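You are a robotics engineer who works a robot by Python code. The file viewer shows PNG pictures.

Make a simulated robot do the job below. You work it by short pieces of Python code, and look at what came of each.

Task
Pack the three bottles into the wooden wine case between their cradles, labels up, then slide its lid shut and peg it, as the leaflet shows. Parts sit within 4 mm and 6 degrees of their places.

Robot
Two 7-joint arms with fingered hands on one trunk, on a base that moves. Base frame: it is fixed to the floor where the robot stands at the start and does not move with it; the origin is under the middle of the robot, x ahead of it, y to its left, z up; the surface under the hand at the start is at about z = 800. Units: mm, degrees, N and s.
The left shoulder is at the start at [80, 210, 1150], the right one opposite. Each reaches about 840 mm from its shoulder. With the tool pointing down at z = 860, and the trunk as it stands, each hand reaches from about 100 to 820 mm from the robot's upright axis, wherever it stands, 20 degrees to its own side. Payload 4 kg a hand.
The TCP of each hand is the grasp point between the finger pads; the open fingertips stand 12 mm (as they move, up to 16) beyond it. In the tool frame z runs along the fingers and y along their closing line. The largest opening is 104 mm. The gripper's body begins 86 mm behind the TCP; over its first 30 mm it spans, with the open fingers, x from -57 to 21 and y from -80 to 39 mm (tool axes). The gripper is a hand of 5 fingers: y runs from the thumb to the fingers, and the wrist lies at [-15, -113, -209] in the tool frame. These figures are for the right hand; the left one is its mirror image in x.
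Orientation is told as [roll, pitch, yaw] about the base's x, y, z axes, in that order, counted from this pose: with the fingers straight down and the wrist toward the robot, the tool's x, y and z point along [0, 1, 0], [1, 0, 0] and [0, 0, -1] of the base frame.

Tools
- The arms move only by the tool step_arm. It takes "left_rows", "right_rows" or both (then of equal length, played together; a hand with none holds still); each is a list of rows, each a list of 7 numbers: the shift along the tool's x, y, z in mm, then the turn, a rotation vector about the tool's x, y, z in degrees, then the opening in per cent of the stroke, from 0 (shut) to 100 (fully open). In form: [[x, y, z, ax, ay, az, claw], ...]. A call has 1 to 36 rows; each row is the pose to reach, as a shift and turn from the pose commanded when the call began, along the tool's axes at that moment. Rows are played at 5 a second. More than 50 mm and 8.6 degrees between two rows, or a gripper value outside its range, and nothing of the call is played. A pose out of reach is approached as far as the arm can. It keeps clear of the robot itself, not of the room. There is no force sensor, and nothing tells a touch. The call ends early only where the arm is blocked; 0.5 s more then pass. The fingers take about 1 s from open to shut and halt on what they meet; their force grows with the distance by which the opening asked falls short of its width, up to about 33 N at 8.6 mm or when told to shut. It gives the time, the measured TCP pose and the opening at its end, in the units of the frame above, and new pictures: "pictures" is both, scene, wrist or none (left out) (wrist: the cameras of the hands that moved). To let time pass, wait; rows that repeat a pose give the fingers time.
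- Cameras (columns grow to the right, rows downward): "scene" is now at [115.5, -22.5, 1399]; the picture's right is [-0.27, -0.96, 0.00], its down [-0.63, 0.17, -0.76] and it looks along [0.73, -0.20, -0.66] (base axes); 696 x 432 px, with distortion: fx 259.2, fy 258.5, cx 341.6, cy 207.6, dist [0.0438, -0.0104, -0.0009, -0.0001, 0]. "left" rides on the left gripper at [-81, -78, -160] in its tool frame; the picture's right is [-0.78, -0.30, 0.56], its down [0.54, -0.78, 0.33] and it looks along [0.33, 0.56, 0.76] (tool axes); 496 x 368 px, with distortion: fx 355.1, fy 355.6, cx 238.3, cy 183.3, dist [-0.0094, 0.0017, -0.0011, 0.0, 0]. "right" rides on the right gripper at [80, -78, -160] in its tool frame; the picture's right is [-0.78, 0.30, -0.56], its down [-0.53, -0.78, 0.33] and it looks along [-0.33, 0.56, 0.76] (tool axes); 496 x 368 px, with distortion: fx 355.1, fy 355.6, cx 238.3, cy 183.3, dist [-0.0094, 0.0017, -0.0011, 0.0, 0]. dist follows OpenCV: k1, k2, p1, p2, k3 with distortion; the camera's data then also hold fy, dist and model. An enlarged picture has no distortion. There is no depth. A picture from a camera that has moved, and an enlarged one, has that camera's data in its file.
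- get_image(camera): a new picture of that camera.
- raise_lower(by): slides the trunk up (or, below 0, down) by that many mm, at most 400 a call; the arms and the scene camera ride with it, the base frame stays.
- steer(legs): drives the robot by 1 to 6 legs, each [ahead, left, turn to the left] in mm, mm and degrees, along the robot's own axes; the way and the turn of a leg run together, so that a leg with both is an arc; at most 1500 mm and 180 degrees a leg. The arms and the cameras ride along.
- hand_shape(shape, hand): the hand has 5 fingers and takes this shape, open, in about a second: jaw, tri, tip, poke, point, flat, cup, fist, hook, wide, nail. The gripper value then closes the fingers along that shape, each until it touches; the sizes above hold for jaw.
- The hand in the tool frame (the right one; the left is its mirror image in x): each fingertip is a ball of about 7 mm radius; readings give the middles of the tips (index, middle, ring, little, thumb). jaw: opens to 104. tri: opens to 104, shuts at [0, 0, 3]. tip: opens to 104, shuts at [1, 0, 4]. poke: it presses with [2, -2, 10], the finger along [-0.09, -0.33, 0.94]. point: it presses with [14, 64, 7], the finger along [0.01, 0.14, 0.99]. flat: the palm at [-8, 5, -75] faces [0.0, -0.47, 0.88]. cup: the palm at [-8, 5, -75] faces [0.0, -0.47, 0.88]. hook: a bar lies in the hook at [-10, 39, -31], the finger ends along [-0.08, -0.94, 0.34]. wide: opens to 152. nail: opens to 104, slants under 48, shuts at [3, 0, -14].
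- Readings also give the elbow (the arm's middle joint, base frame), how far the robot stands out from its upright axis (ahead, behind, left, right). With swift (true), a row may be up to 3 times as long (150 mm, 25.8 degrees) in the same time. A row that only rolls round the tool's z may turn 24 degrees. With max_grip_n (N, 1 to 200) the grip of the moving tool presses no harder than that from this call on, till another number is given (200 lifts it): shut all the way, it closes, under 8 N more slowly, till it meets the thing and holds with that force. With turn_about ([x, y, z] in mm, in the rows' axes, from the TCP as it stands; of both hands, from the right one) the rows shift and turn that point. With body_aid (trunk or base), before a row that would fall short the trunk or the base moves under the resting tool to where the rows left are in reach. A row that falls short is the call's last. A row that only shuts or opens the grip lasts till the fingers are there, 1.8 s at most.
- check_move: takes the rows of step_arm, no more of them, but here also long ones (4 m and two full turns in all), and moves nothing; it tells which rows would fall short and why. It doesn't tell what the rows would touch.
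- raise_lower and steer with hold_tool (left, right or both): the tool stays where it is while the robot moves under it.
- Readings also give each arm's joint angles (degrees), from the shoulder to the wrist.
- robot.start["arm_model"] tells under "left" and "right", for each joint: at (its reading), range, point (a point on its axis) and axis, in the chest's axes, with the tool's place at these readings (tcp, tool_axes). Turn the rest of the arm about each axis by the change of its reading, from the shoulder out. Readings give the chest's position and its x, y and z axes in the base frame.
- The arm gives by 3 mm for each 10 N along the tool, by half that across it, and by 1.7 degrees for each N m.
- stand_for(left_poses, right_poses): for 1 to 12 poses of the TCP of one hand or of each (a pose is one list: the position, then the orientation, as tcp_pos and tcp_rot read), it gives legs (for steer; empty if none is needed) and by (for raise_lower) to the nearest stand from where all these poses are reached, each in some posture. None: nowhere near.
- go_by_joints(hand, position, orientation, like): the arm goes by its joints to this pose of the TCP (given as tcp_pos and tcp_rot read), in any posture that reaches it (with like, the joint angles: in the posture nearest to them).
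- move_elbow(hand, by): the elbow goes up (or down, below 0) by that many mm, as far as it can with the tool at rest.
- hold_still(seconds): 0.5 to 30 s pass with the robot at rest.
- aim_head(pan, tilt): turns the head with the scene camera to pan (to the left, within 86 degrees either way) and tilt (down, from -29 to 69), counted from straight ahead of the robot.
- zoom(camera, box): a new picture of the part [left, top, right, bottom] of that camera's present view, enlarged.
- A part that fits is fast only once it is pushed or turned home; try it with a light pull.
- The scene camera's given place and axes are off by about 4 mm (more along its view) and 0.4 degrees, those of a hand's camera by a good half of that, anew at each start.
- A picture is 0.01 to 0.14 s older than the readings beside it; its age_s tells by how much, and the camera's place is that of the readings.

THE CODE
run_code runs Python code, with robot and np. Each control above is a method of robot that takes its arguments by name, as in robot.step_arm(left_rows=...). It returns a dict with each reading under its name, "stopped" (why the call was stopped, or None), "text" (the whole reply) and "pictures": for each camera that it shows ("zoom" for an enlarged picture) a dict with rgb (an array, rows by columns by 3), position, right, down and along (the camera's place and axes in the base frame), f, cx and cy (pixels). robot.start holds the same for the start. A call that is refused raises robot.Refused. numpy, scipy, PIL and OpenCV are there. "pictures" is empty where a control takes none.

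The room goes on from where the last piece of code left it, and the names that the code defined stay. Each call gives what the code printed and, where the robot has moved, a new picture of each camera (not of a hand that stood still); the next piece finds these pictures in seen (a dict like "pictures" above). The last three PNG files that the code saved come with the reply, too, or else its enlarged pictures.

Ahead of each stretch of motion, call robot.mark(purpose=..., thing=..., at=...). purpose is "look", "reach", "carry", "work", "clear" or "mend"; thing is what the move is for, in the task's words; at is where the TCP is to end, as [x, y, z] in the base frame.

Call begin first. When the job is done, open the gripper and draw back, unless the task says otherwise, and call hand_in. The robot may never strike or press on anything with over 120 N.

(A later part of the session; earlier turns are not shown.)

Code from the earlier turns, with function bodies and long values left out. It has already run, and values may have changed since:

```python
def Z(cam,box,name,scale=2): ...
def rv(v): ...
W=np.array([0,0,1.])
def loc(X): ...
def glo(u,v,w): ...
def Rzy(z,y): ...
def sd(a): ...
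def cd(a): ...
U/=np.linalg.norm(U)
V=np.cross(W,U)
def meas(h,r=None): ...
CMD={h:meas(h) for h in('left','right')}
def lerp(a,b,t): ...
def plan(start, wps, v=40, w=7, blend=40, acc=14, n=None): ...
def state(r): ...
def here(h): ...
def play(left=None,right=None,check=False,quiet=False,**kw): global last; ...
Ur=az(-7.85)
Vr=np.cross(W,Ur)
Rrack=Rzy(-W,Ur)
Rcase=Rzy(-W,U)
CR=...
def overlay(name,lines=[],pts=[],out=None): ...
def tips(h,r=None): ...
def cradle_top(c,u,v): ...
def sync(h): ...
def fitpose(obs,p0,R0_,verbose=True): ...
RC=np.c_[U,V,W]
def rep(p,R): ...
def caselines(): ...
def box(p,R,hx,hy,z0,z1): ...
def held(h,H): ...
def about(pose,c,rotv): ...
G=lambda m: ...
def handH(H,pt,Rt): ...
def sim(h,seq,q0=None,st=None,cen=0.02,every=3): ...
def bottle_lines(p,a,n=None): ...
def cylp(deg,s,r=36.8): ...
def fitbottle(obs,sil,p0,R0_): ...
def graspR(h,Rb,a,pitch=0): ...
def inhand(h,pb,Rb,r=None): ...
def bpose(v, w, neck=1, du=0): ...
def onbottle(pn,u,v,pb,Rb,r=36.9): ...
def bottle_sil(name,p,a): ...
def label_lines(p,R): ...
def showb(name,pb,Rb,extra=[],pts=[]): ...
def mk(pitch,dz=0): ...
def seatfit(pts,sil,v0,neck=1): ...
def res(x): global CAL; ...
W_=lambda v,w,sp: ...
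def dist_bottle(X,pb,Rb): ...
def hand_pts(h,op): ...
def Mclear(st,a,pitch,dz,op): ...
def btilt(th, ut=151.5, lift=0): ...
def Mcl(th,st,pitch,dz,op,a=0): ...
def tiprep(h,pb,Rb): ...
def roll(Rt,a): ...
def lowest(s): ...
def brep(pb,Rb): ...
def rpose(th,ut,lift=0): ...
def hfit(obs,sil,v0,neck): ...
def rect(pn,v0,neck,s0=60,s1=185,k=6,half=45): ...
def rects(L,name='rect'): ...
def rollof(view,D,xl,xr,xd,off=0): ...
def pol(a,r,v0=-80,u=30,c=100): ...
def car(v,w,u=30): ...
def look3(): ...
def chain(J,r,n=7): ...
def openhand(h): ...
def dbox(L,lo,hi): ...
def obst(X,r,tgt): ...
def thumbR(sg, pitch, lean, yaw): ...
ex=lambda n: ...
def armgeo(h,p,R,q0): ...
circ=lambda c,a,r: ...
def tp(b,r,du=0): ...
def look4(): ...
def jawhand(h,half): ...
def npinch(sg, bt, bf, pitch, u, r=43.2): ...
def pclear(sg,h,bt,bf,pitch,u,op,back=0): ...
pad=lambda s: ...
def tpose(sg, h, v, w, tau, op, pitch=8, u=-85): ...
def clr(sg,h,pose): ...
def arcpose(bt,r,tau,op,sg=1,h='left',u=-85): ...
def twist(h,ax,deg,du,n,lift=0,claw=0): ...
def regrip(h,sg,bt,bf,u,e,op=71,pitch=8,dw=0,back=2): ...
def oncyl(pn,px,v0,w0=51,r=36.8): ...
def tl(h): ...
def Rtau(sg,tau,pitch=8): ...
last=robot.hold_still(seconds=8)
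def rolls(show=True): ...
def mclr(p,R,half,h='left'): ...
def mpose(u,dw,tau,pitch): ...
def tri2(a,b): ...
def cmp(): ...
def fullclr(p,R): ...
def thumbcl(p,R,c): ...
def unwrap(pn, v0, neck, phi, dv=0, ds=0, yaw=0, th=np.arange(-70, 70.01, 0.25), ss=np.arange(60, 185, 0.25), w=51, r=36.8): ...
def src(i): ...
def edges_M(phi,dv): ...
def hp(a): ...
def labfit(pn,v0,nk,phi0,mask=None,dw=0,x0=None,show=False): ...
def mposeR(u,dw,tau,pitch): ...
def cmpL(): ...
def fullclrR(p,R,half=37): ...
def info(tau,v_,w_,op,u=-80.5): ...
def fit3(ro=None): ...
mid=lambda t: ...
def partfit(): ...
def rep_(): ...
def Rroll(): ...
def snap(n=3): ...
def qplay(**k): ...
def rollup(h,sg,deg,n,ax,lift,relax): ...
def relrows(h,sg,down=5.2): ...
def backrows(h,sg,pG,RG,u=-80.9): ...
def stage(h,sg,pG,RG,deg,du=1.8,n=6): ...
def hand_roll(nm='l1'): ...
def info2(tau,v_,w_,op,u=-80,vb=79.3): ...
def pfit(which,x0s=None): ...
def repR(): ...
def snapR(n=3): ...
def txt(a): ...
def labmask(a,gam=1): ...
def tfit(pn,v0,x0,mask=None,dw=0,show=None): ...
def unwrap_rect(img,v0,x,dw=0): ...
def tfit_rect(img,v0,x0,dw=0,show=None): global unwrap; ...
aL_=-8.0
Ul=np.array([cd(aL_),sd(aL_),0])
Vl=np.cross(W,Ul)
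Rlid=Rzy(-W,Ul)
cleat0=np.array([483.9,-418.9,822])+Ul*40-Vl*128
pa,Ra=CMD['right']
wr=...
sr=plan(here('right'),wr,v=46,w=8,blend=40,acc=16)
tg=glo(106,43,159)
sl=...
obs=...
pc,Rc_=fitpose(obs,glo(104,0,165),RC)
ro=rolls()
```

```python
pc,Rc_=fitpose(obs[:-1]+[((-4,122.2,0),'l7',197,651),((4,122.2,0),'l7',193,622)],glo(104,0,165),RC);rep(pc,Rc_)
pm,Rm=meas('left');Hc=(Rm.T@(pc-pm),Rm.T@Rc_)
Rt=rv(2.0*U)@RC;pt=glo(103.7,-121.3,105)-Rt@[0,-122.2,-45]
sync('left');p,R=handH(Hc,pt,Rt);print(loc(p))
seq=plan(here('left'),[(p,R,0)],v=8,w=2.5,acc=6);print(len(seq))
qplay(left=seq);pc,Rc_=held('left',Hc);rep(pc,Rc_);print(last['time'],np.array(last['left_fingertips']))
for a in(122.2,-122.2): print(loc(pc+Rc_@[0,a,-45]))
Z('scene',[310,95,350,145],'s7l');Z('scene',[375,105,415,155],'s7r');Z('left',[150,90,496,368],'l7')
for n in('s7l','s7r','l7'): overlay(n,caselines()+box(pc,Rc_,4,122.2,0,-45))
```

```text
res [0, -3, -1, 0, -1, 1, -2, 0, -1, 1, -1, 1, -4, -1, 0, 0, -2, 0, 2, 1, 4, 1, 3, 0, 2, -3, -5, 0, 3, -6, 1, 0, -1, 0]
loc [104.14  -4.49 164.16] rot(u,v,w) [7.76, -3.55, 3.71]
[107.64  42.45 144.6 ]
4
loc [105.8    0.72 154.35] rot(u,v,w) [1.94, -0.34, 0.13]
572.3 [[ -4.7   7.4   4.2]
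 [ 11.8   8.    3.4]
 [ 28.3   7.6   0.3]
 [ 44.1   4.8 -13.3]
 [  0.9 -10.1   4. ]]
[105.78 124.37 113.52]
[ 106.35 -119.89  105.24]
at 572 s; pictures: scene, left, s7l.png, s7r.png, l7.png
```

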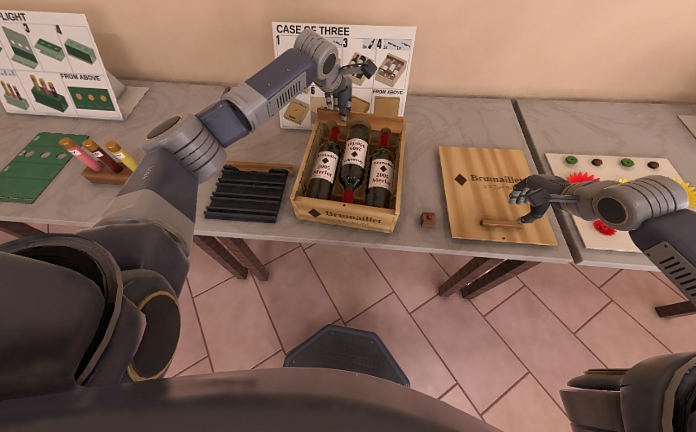

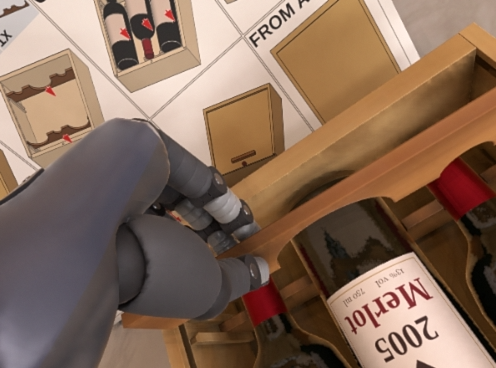

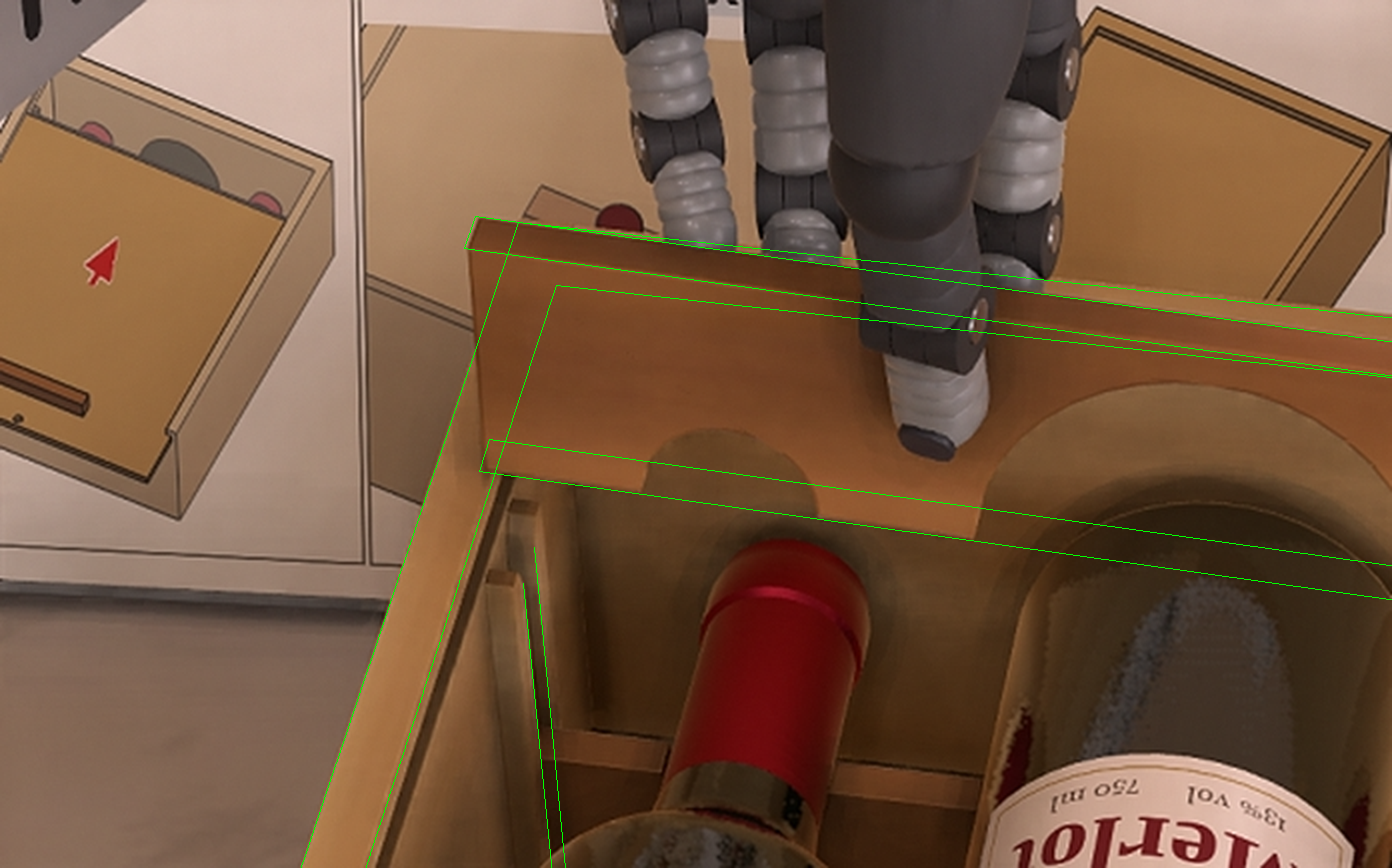

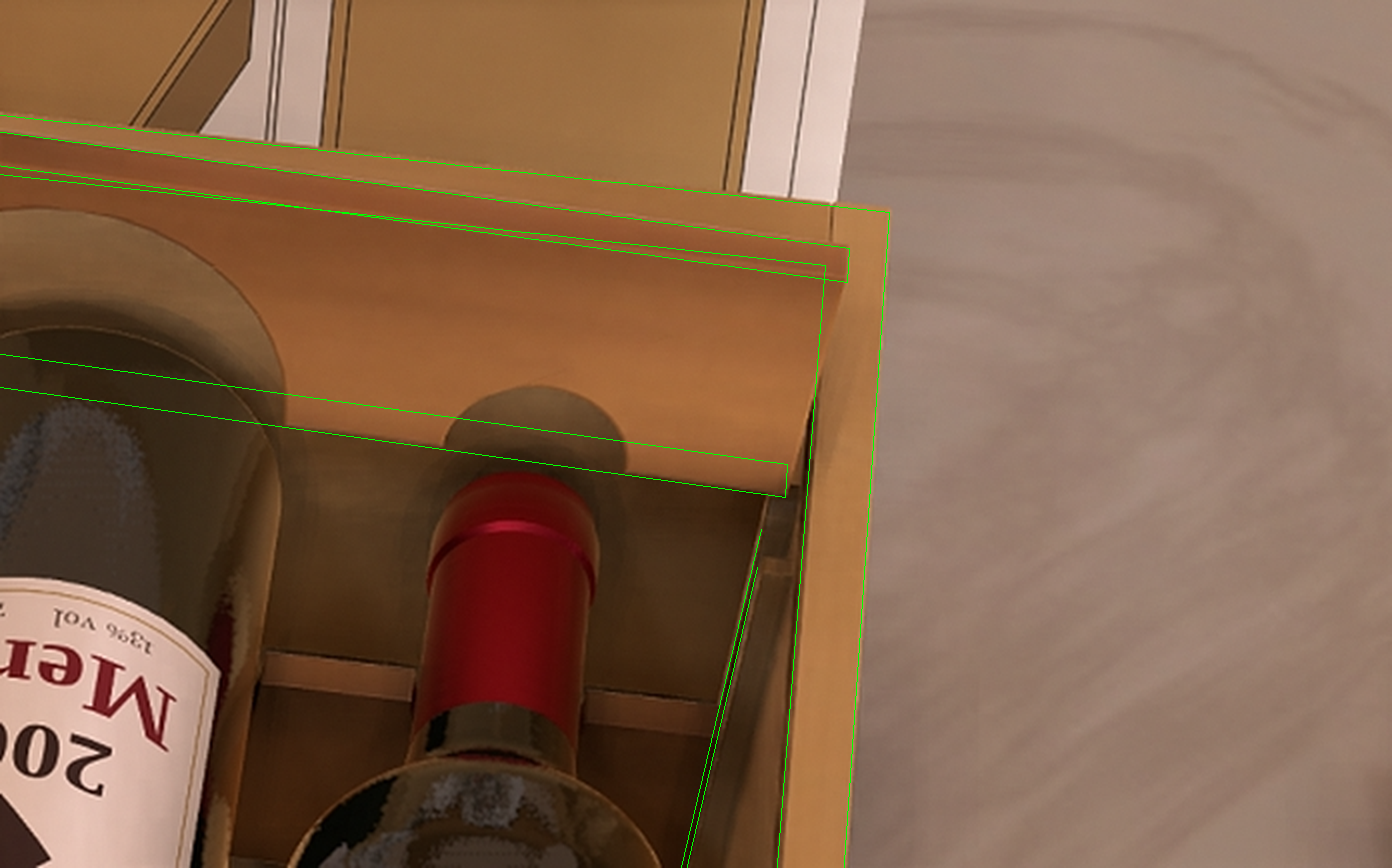

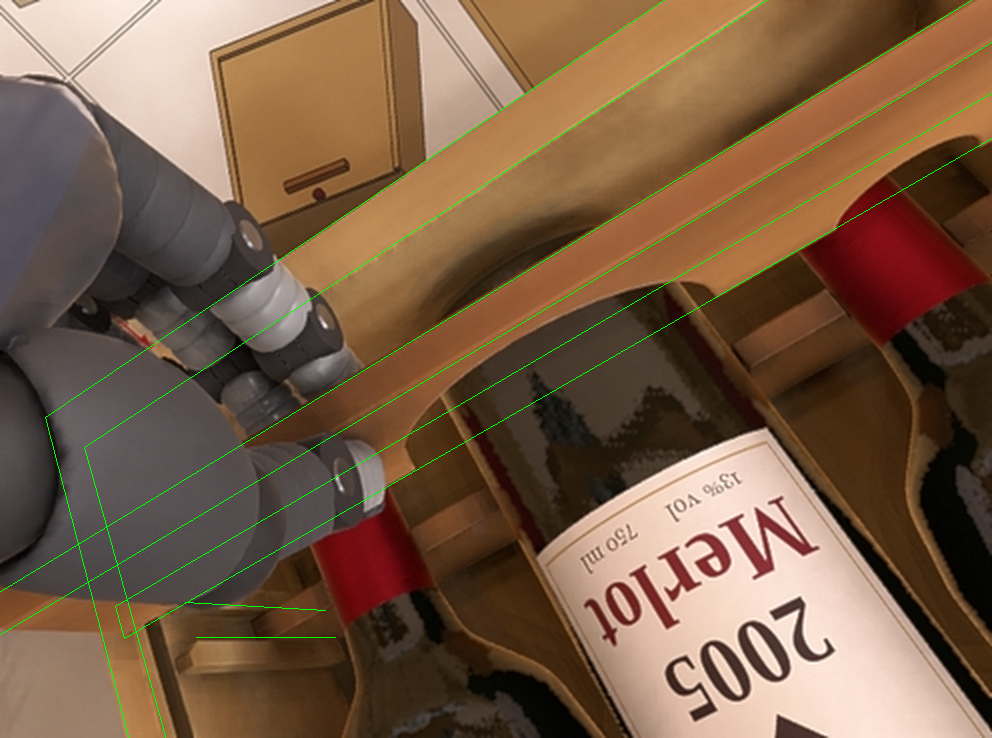

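```python
p,R=CMD['left'];d=-2.6*U-3.4*V-1.5*W
qplay(left=[(p+d*.5,R,0),(p+d,R,0)]);pc,Rc_=held('left',Hc);rep(pc,Rc_);print(last['time'],np.array(last['left_fingertips']))
for a in(122.2,-122.2): print(loc(pc+Rc_@[0,a,-45]))
Z('scene',[310,95,350,145],'s7l');Z('scene',[375,105,415,155],'s7r')
for n in('s7l','s7r'): overlay(n,caselines()+box(pc,Rc_,4,122.2,0,-45))
```

```text
loc [103.69  -2.44 152.77] rot(u,v,w) [1.99, 0.36, 0.02]
573.0 [[ -4.7   7.4   4.2]
 [ 11.8   8.    3.4]
 [ 28.3   7.6   0.3]
 [ 42.5   5.6 -11.6]
 [  0.9 -10.1   4. ]]
[103.39 121.24 112.03]
[ 103.43 -123.01  103.56]
at 573 s; pictures: scene, left, s7l.png, s7r.png
```

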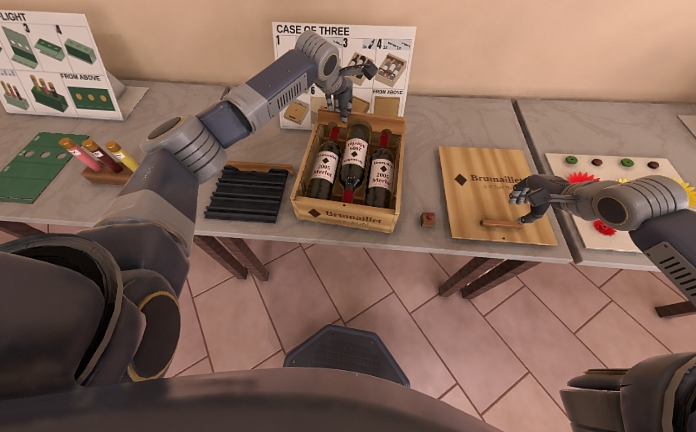

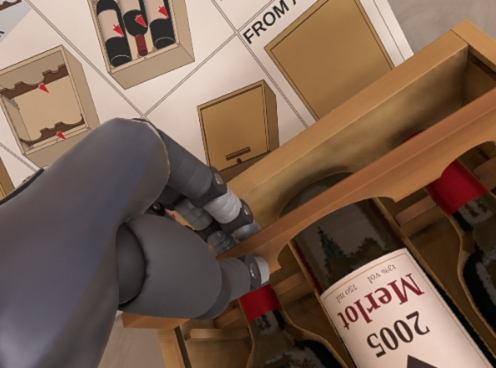

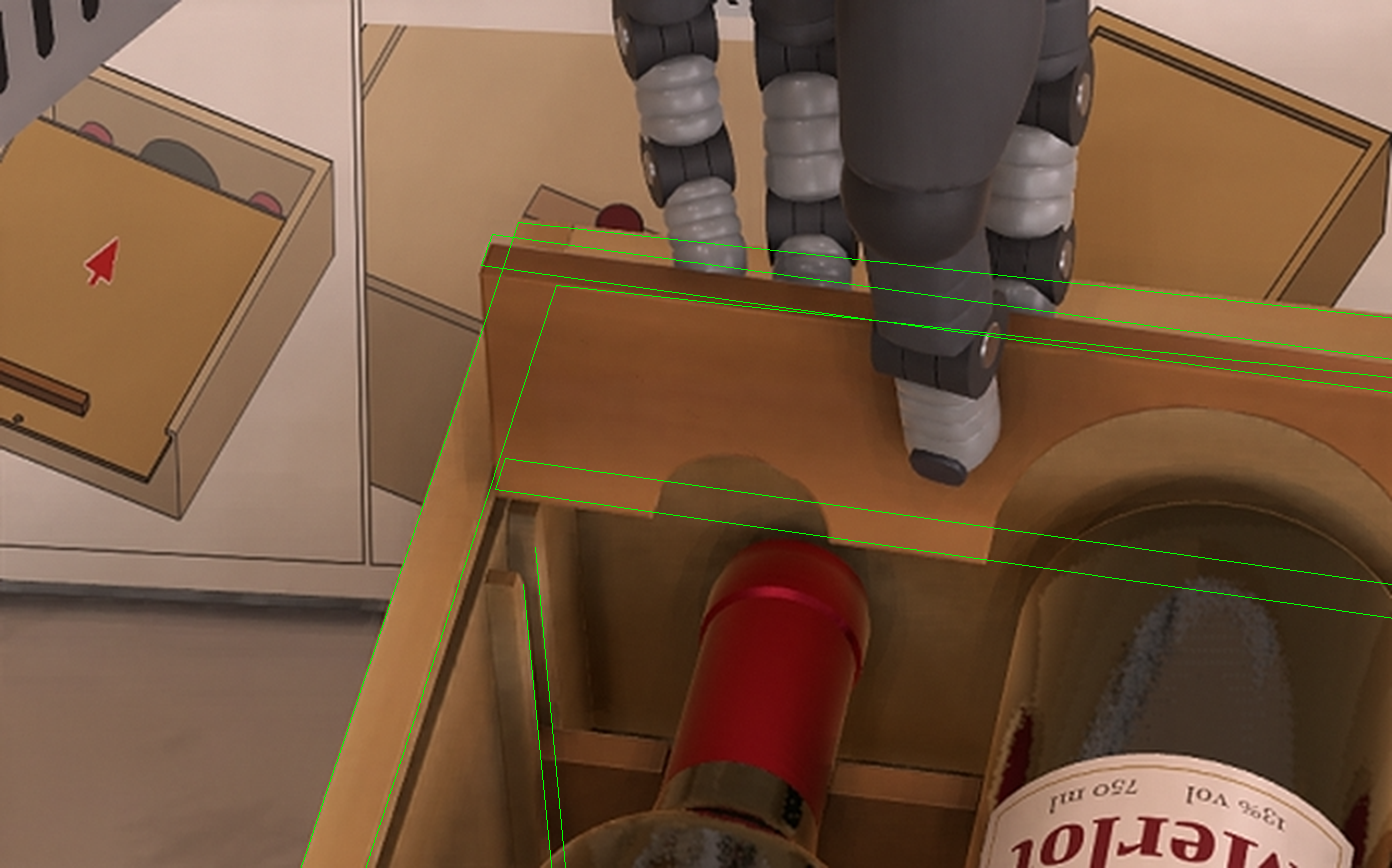

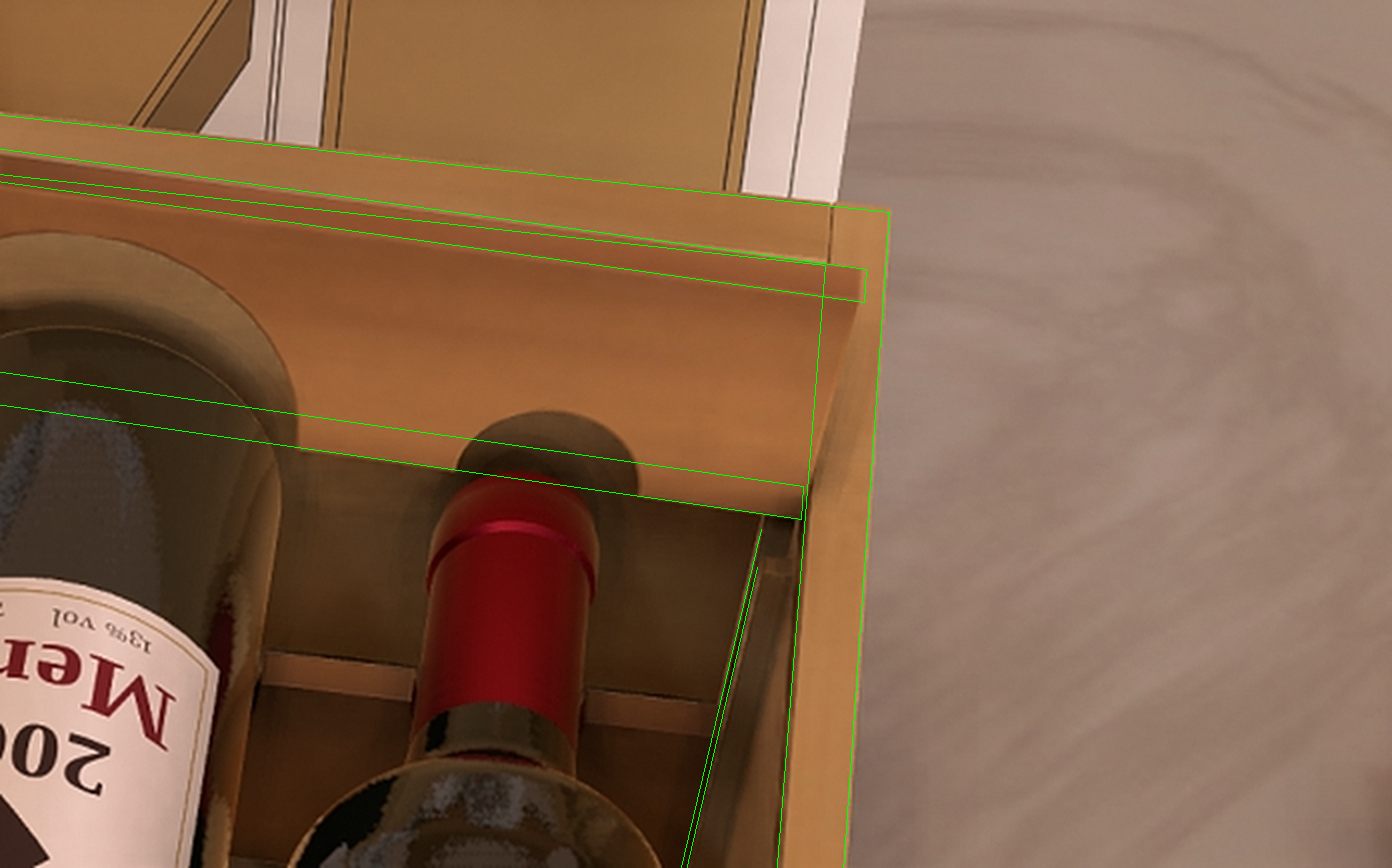

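```python
p,R=CMD['left'];c=glo(103.7,-122.8,104);rows=[]
for dw,a in ((2.5,0),(6,0),(10,.3),(14,.7),(18,1.1)):
    q,Q=about((p,R),c,-a*U);rows.append((q-W*(dw-a*1.5)+U*min(.9,dw*.15),Q,0))
qplay(left=rows);pc,Rc_=held('left',Hc);rep(pc,Rc_);print(last['time'],np.array(last['left_fingertips']))
for a in(122.2,-122.2): print(loc(pc+Rc_@[0,a,-45]))
Z('scene',[310,100,350,150],'s7l');Z('scene',[375,110,415,160],'s7r')
for n in('s7l','s7r'): overlay(n,caselines()+box(pc,Rc_,4,122.2,0,-45))
```

```text
loc [103.04  -1.49 132.19] rot(u,v,w) [0.88, 0.22, -0.32]
574.4 [[ -4.7   7.4   4.2]
 [ 11.8   8.    3.4]
 [ 28.3   7.6   0.3]
 [ 42.5   5.6 -11.6]
 [  0.9 -10.1   4. ]]
[103.55 121.38  89.07]
[ 102.19 -122.98   85.33]
at 574 s; pictures: scene, left, s7l.png, s7r.png
```

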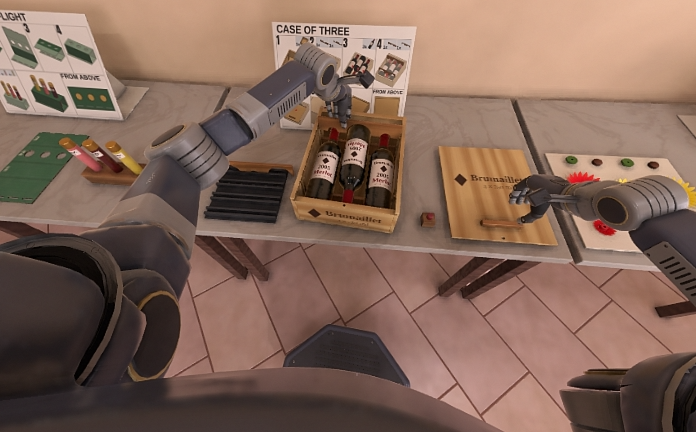

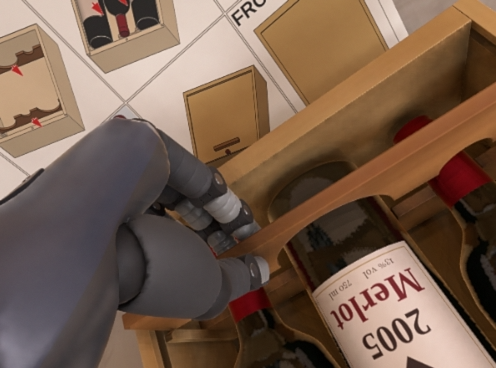

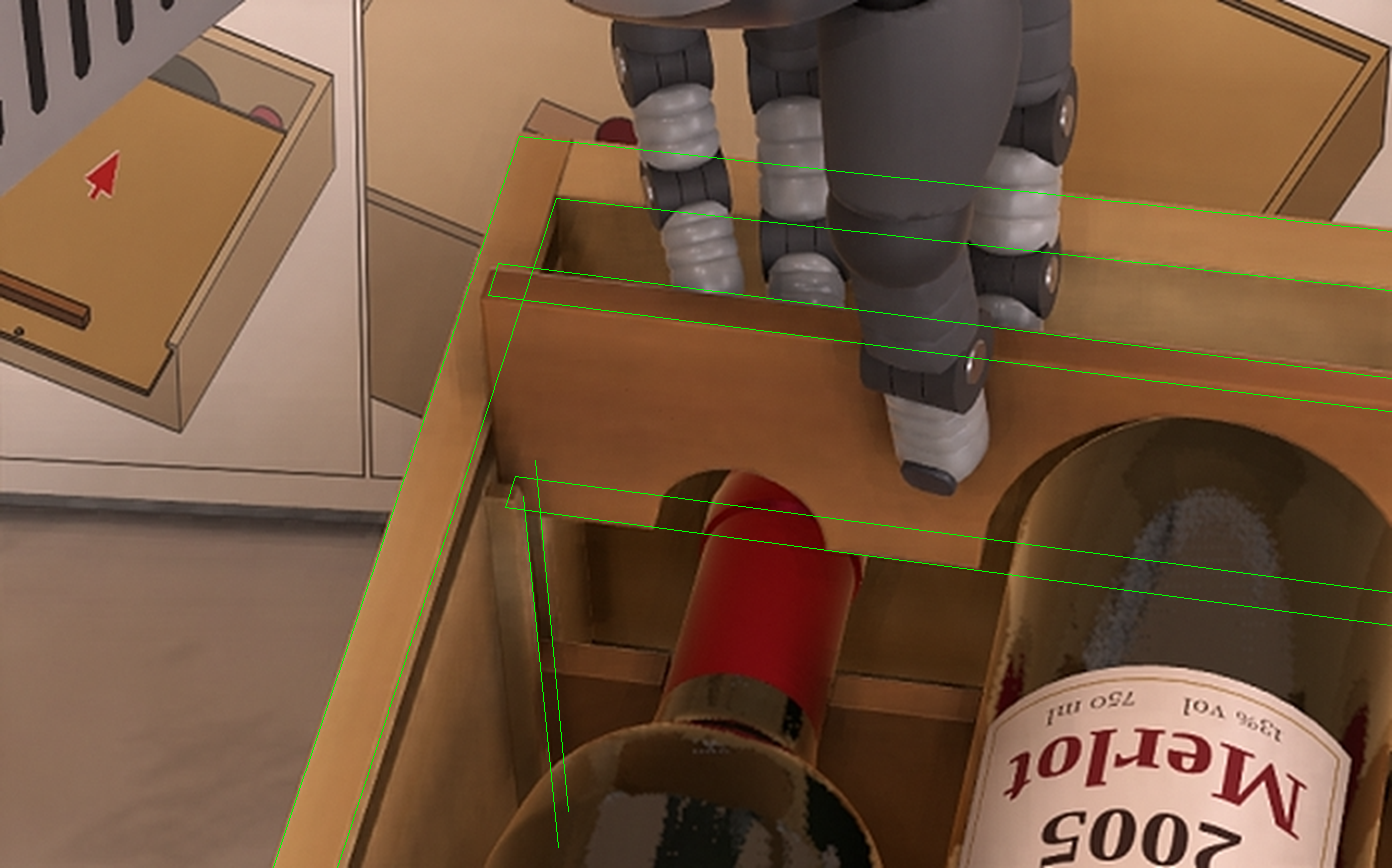

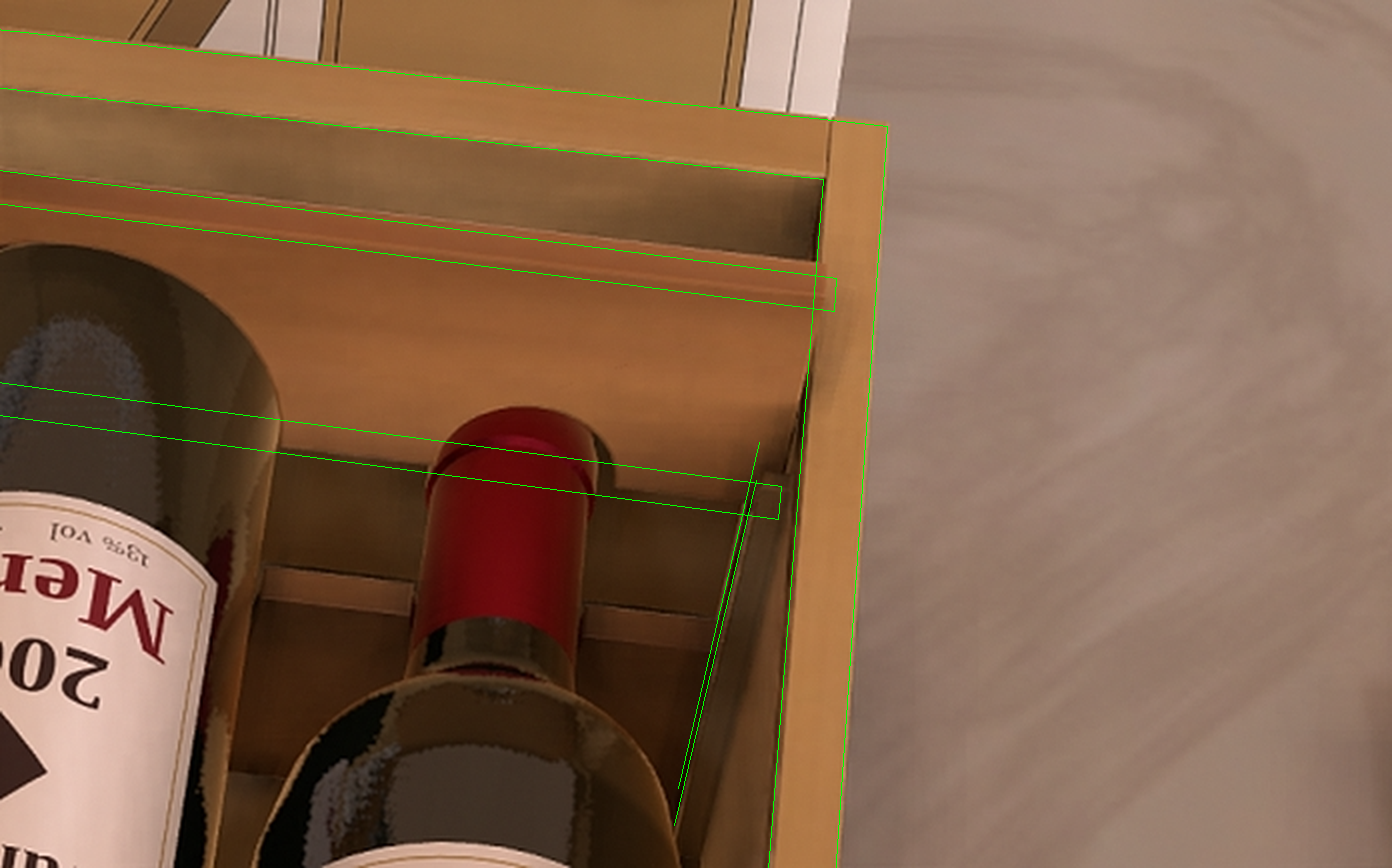

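```python
p,R=CMD['left'];rows=[]
for dw in (4,11,19,26,31,34.5):
    rows.append((p-W*dw+V*min(.9,dw*.12)+U*.4,R,0))
qplay(left=rows);pc,Rc_=held('left',Hc);rep(pc,Rc_);print(last['time'],np.array(last['left_fingertips']))
Z('scene',[300,95,420,170],'s7');overlay('s7',box(glo(103.7,0,97.2),RC,4,122.2,0,-45))
ro=rolls();fit3(ro)
```

```text
loc [101.88  -0.74  98.1 ] rot(u,v,w) [0.89, 0.42, -0.32]
575.9 [[ -4.7   7.4   4.2]
 [ 11.8   8.    3.4]
 [ 28.3   7.6   0.3]
 [ 42.5   5.6 -11.6]
 [  0.9 -10.1   4. ]]
t 575.9 L,M,R (roll,y,area) [(-7.7, 327.0, 9200), (1.4, 329.5, 9226), (-11.1, 341.0, 9056)]
   fit [([-4.79, -1.15, -0.05, 0.78], 0.064), ([2.91, -0.08, -0.39, 0.72], 0.051), ([-8.75, -0.68, -2.39, 0.74], 0.068)]
at 576 s; pictures: scene, left, s7.png, rect1.png
```

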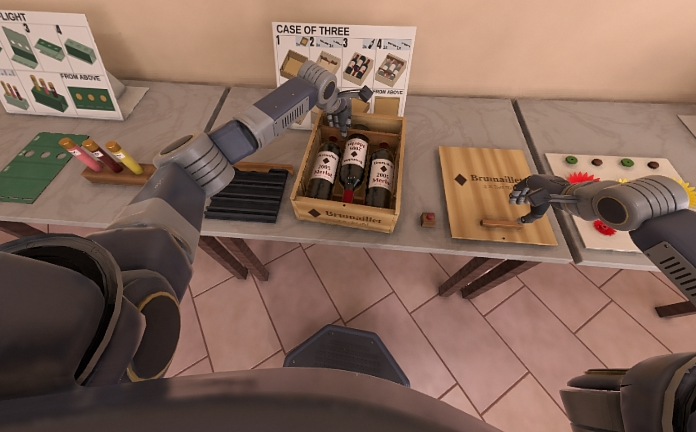

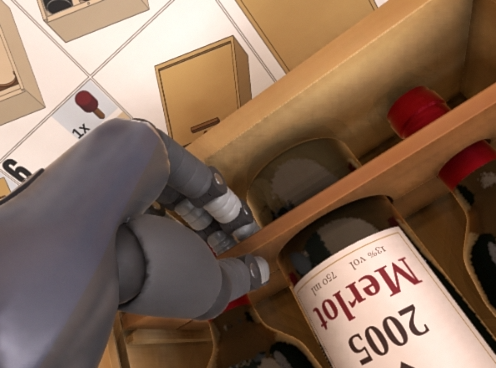

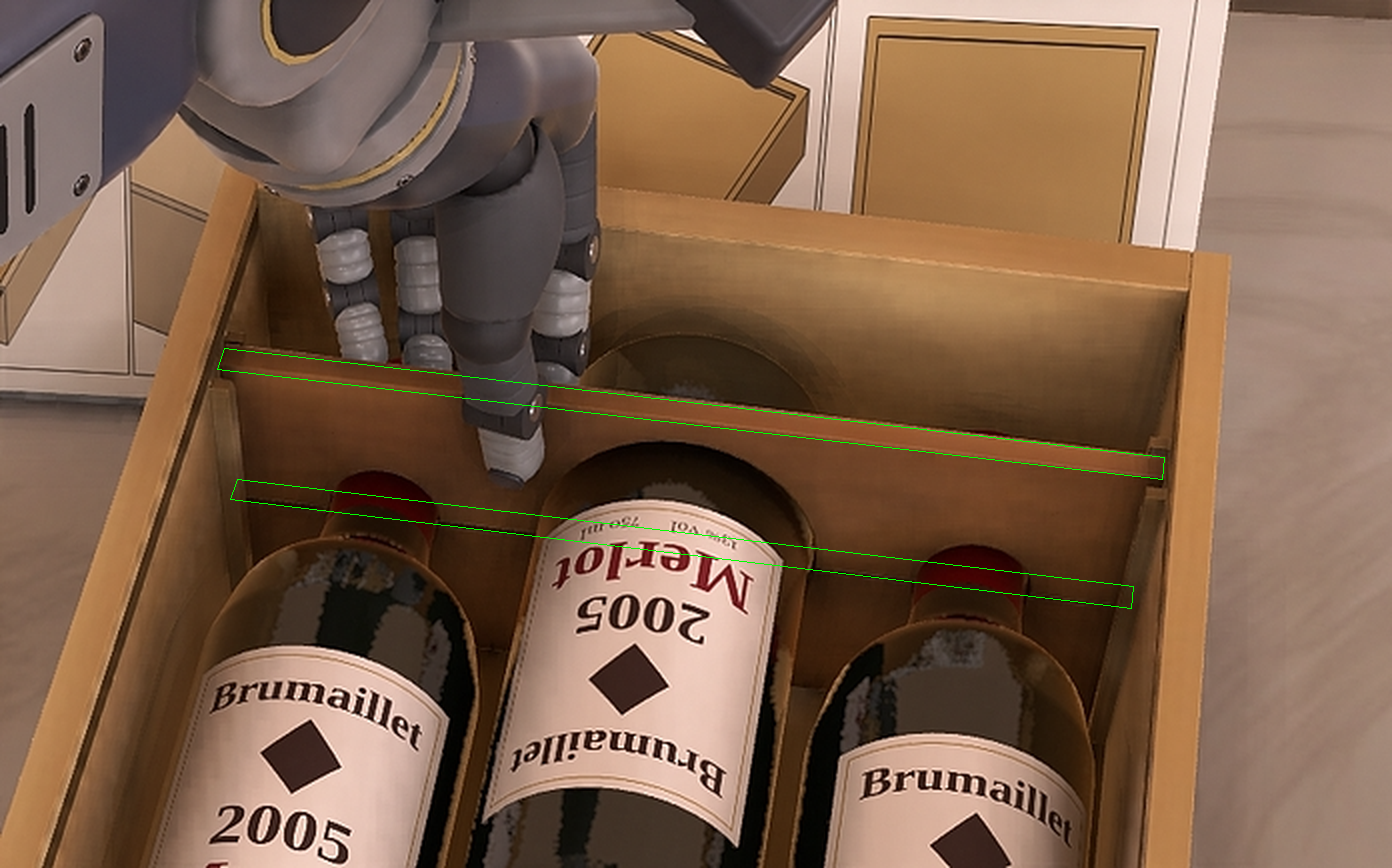

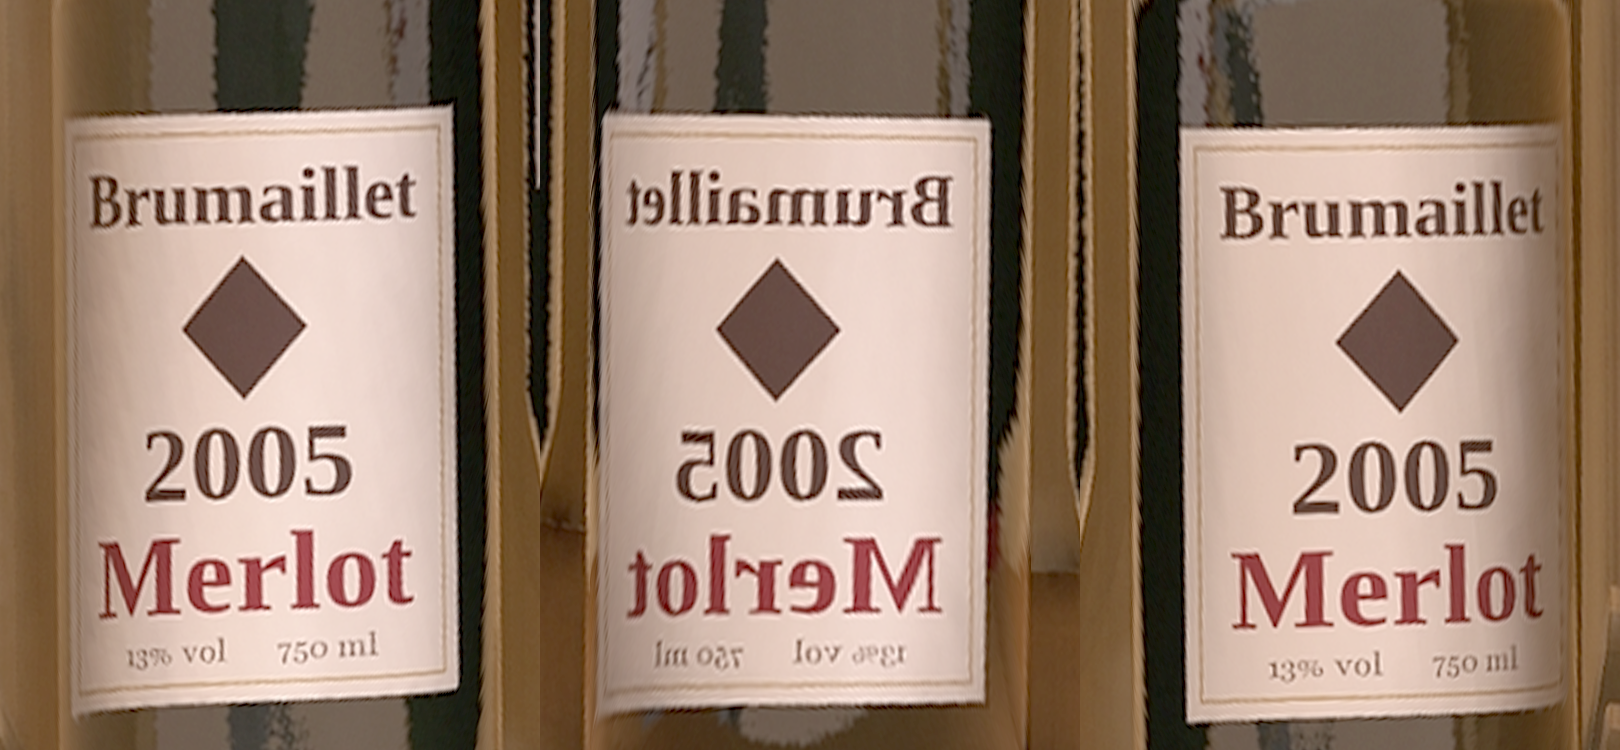

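```python
p,R=CMD['left']
robot.mark(purpose='clear',thing='upper cradle at the far end',at=list(map(float,glo(100,43,140))))
qplay(left=[(p-U*.5,R,15)])
sync('left');p,R=CMD['left']
gD=CR['D']-4*Vr-12*W
wps=[(p+32*W-1.5*U,R,17,22),(p+75*W-12*U+20*V,R,22),(gD+115*W-60*Vr,Rrack,27),(gD+34*W,Rrack,27,28)]
seq=plan(here('left'),wps,v=42,w=7,blend=45,acc=14)
print(len(seq),[round(float(min(obst(jawhand('left',s_[2]*.52+7)[0]@s_[1].T+s_[0],jawhand('left',20)[1],None).values()))) for s_ in seq])
robot.mark(purpose='reach',thing='upper cradle for the near end',at=list(map(float,gD)))
qplay(left=seq);print(last['time'],(meas('left')[0]-CMD['left'][0])@np.c_[Ur,Vr,W])
Z('left',[170,120,496,368],'l3');overlay('l3',[cradle_top(CR['D'],Ur,Vr)],tips('left'))
Z('scene',[300,95,420,170],'s7');overlay('s7',box(glo(103.7,0,97.2),RC,4,122.2,0,-45))
ro=rolls();fit3(ro)
```

```text
13 [12, 30, 43, 42, 37, 39, 56, 81, 103, 99, 77, 60, 53]
581.1 [ 6.06  0.29 -1.4 ]
t 581.1 L,M,R (roll,y,area) [(-8.3, 327.2, 9214), (1.8, 329.6, 9221), (-11.0, 340.9, 9054)]
   fit [([-5.53, -1.05, -0.08, 0.8], 0.064), ([3.3, -0.09, -0.41, 0.7], 0.049), ([-8.78, -0.63, -2.37, 0.73], 0.068)]
at 581 s; pictures: scene, left, l3.png, s7.png, rect1.png
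```

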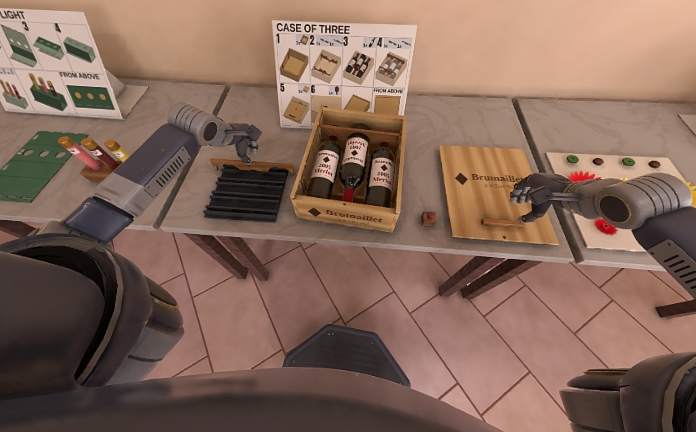

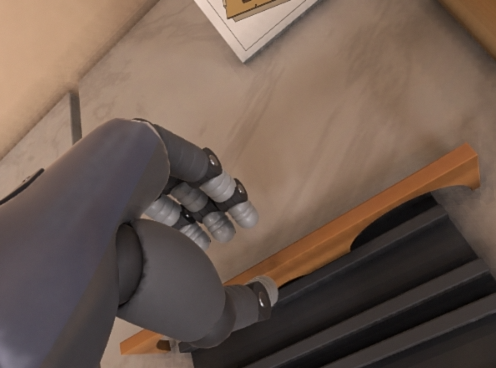

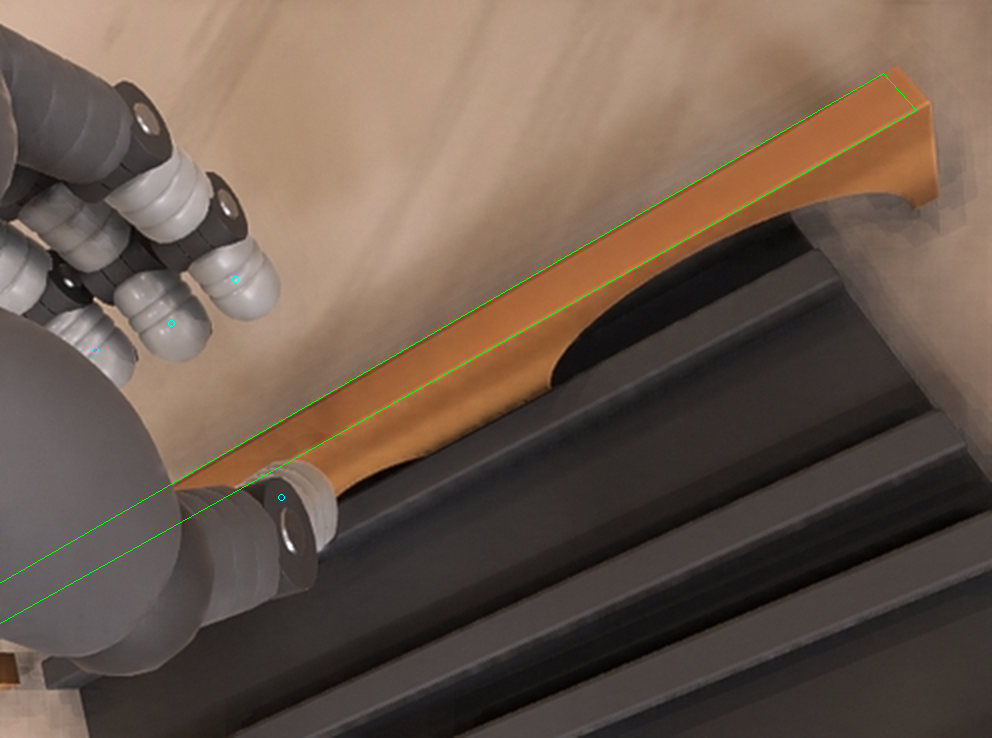

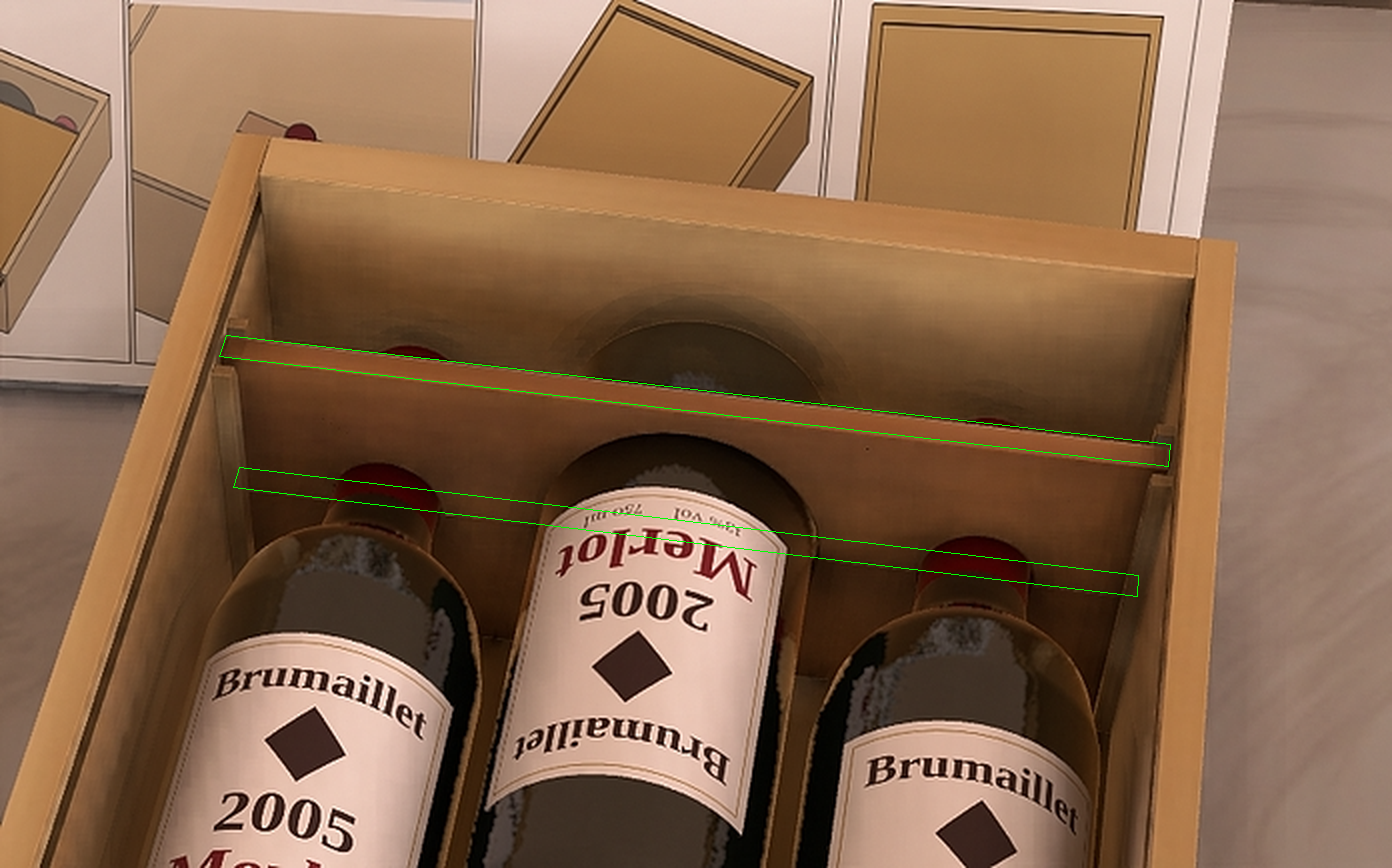

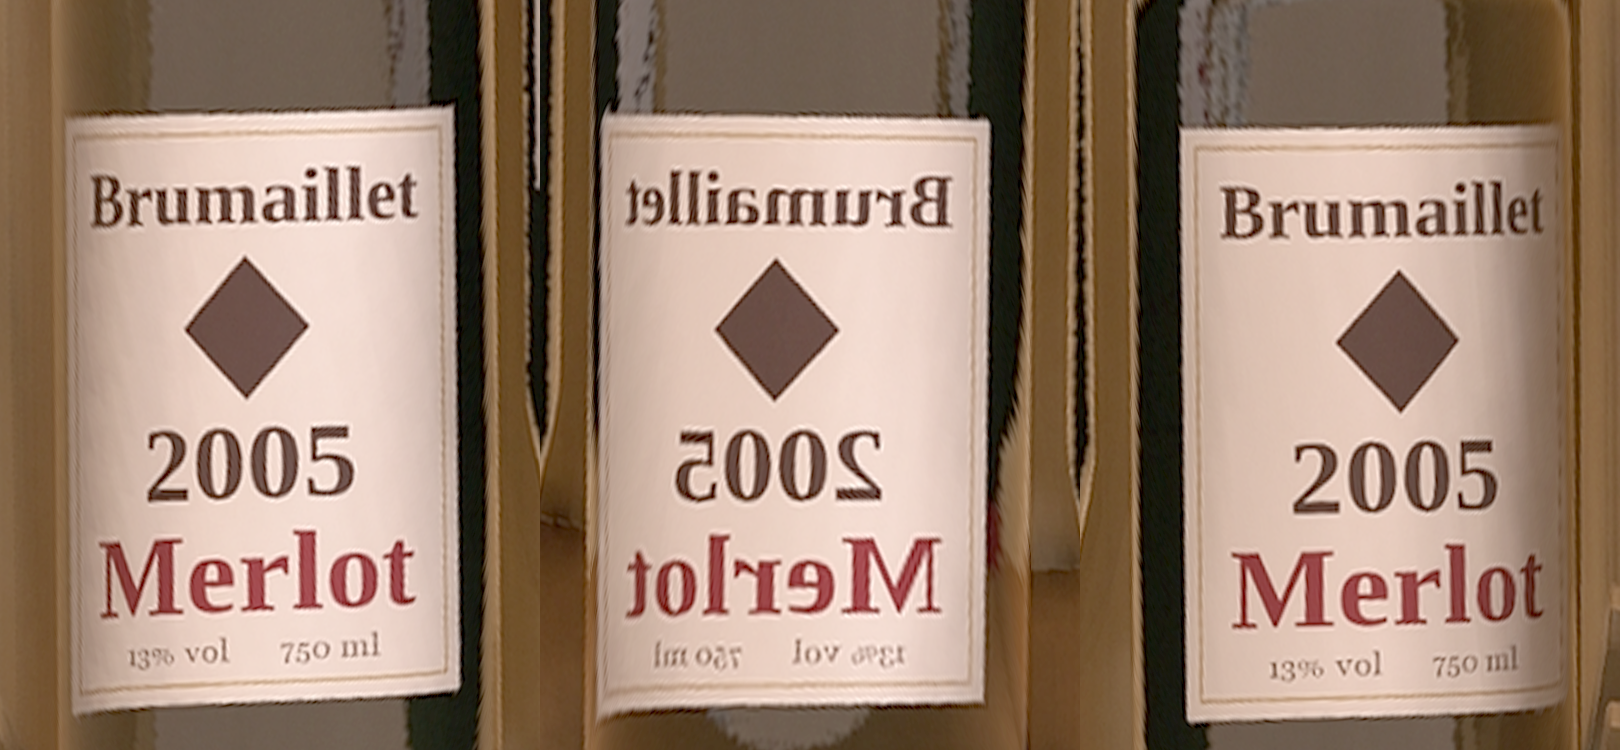

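```python
import inspect
state(last)
gD=CR['D']-4*Vr-12*W
print(gD, meas('left')[0]-gD, (meas('left')[0]-gD)@Ur,(meas('left')[0]-gD)@Vr)
Z('left',[0,0,496,368],'l_a')
overlay('l_a',lines=box(CR['D'],Rrack,4,122.2,0,45),pts=[meas('left')[0]]+list(tips('left')))
Z('scene',[0,0,696,432],'s_a')
print(Rrack, Rcase)
```

```text
left p [745.9 117.5 871.4] loc [-28.07 298.68  70.9 ] rpy [-0.1, 0.2, -8.1] w 26.2 | err [ 6.05 -0.54 -1.4 ] [-0.07, 0.21, -0.25] 
   q [66.2, 60.3, -81.7, 82.9, 46.8, -58.8, 21.5] elb [371.7, 297.7, 1048.8]
right p [ 509.4 -552.1  905.5] loc [-109.06 -406.83  105.  ] rpy [0.1, -0.1, -8.0] w 37.0 | err [ 3.7  -0.88 -1.5 ] [0.09, -0.11, 0.0] 
   q [81.8, 74.6, -97.3, 103.0, 59.7, -51.5, 23.1] elb [98.1, -618.3, 1124.8]
t 581.1 stopped None chest [112.9, -111.0, 1204.4]
[739.85 118.04 838.8 ] [ 6.05 -0.54 32.6 ] 6.063070160408469 0.29335998106574274
[[ 0.14  0.99 -0.  ]
 [ 0.99 -0.14 -0.  ]
 [-0.    0.   -1.  ]] [[ 0.22  0.97 -0.  ]
 [ 0.97 -0.22 -0.  ]
 [-0.    0.   -1.  ]]
at 581 s; pictures: l_a.png, s_a.png
```

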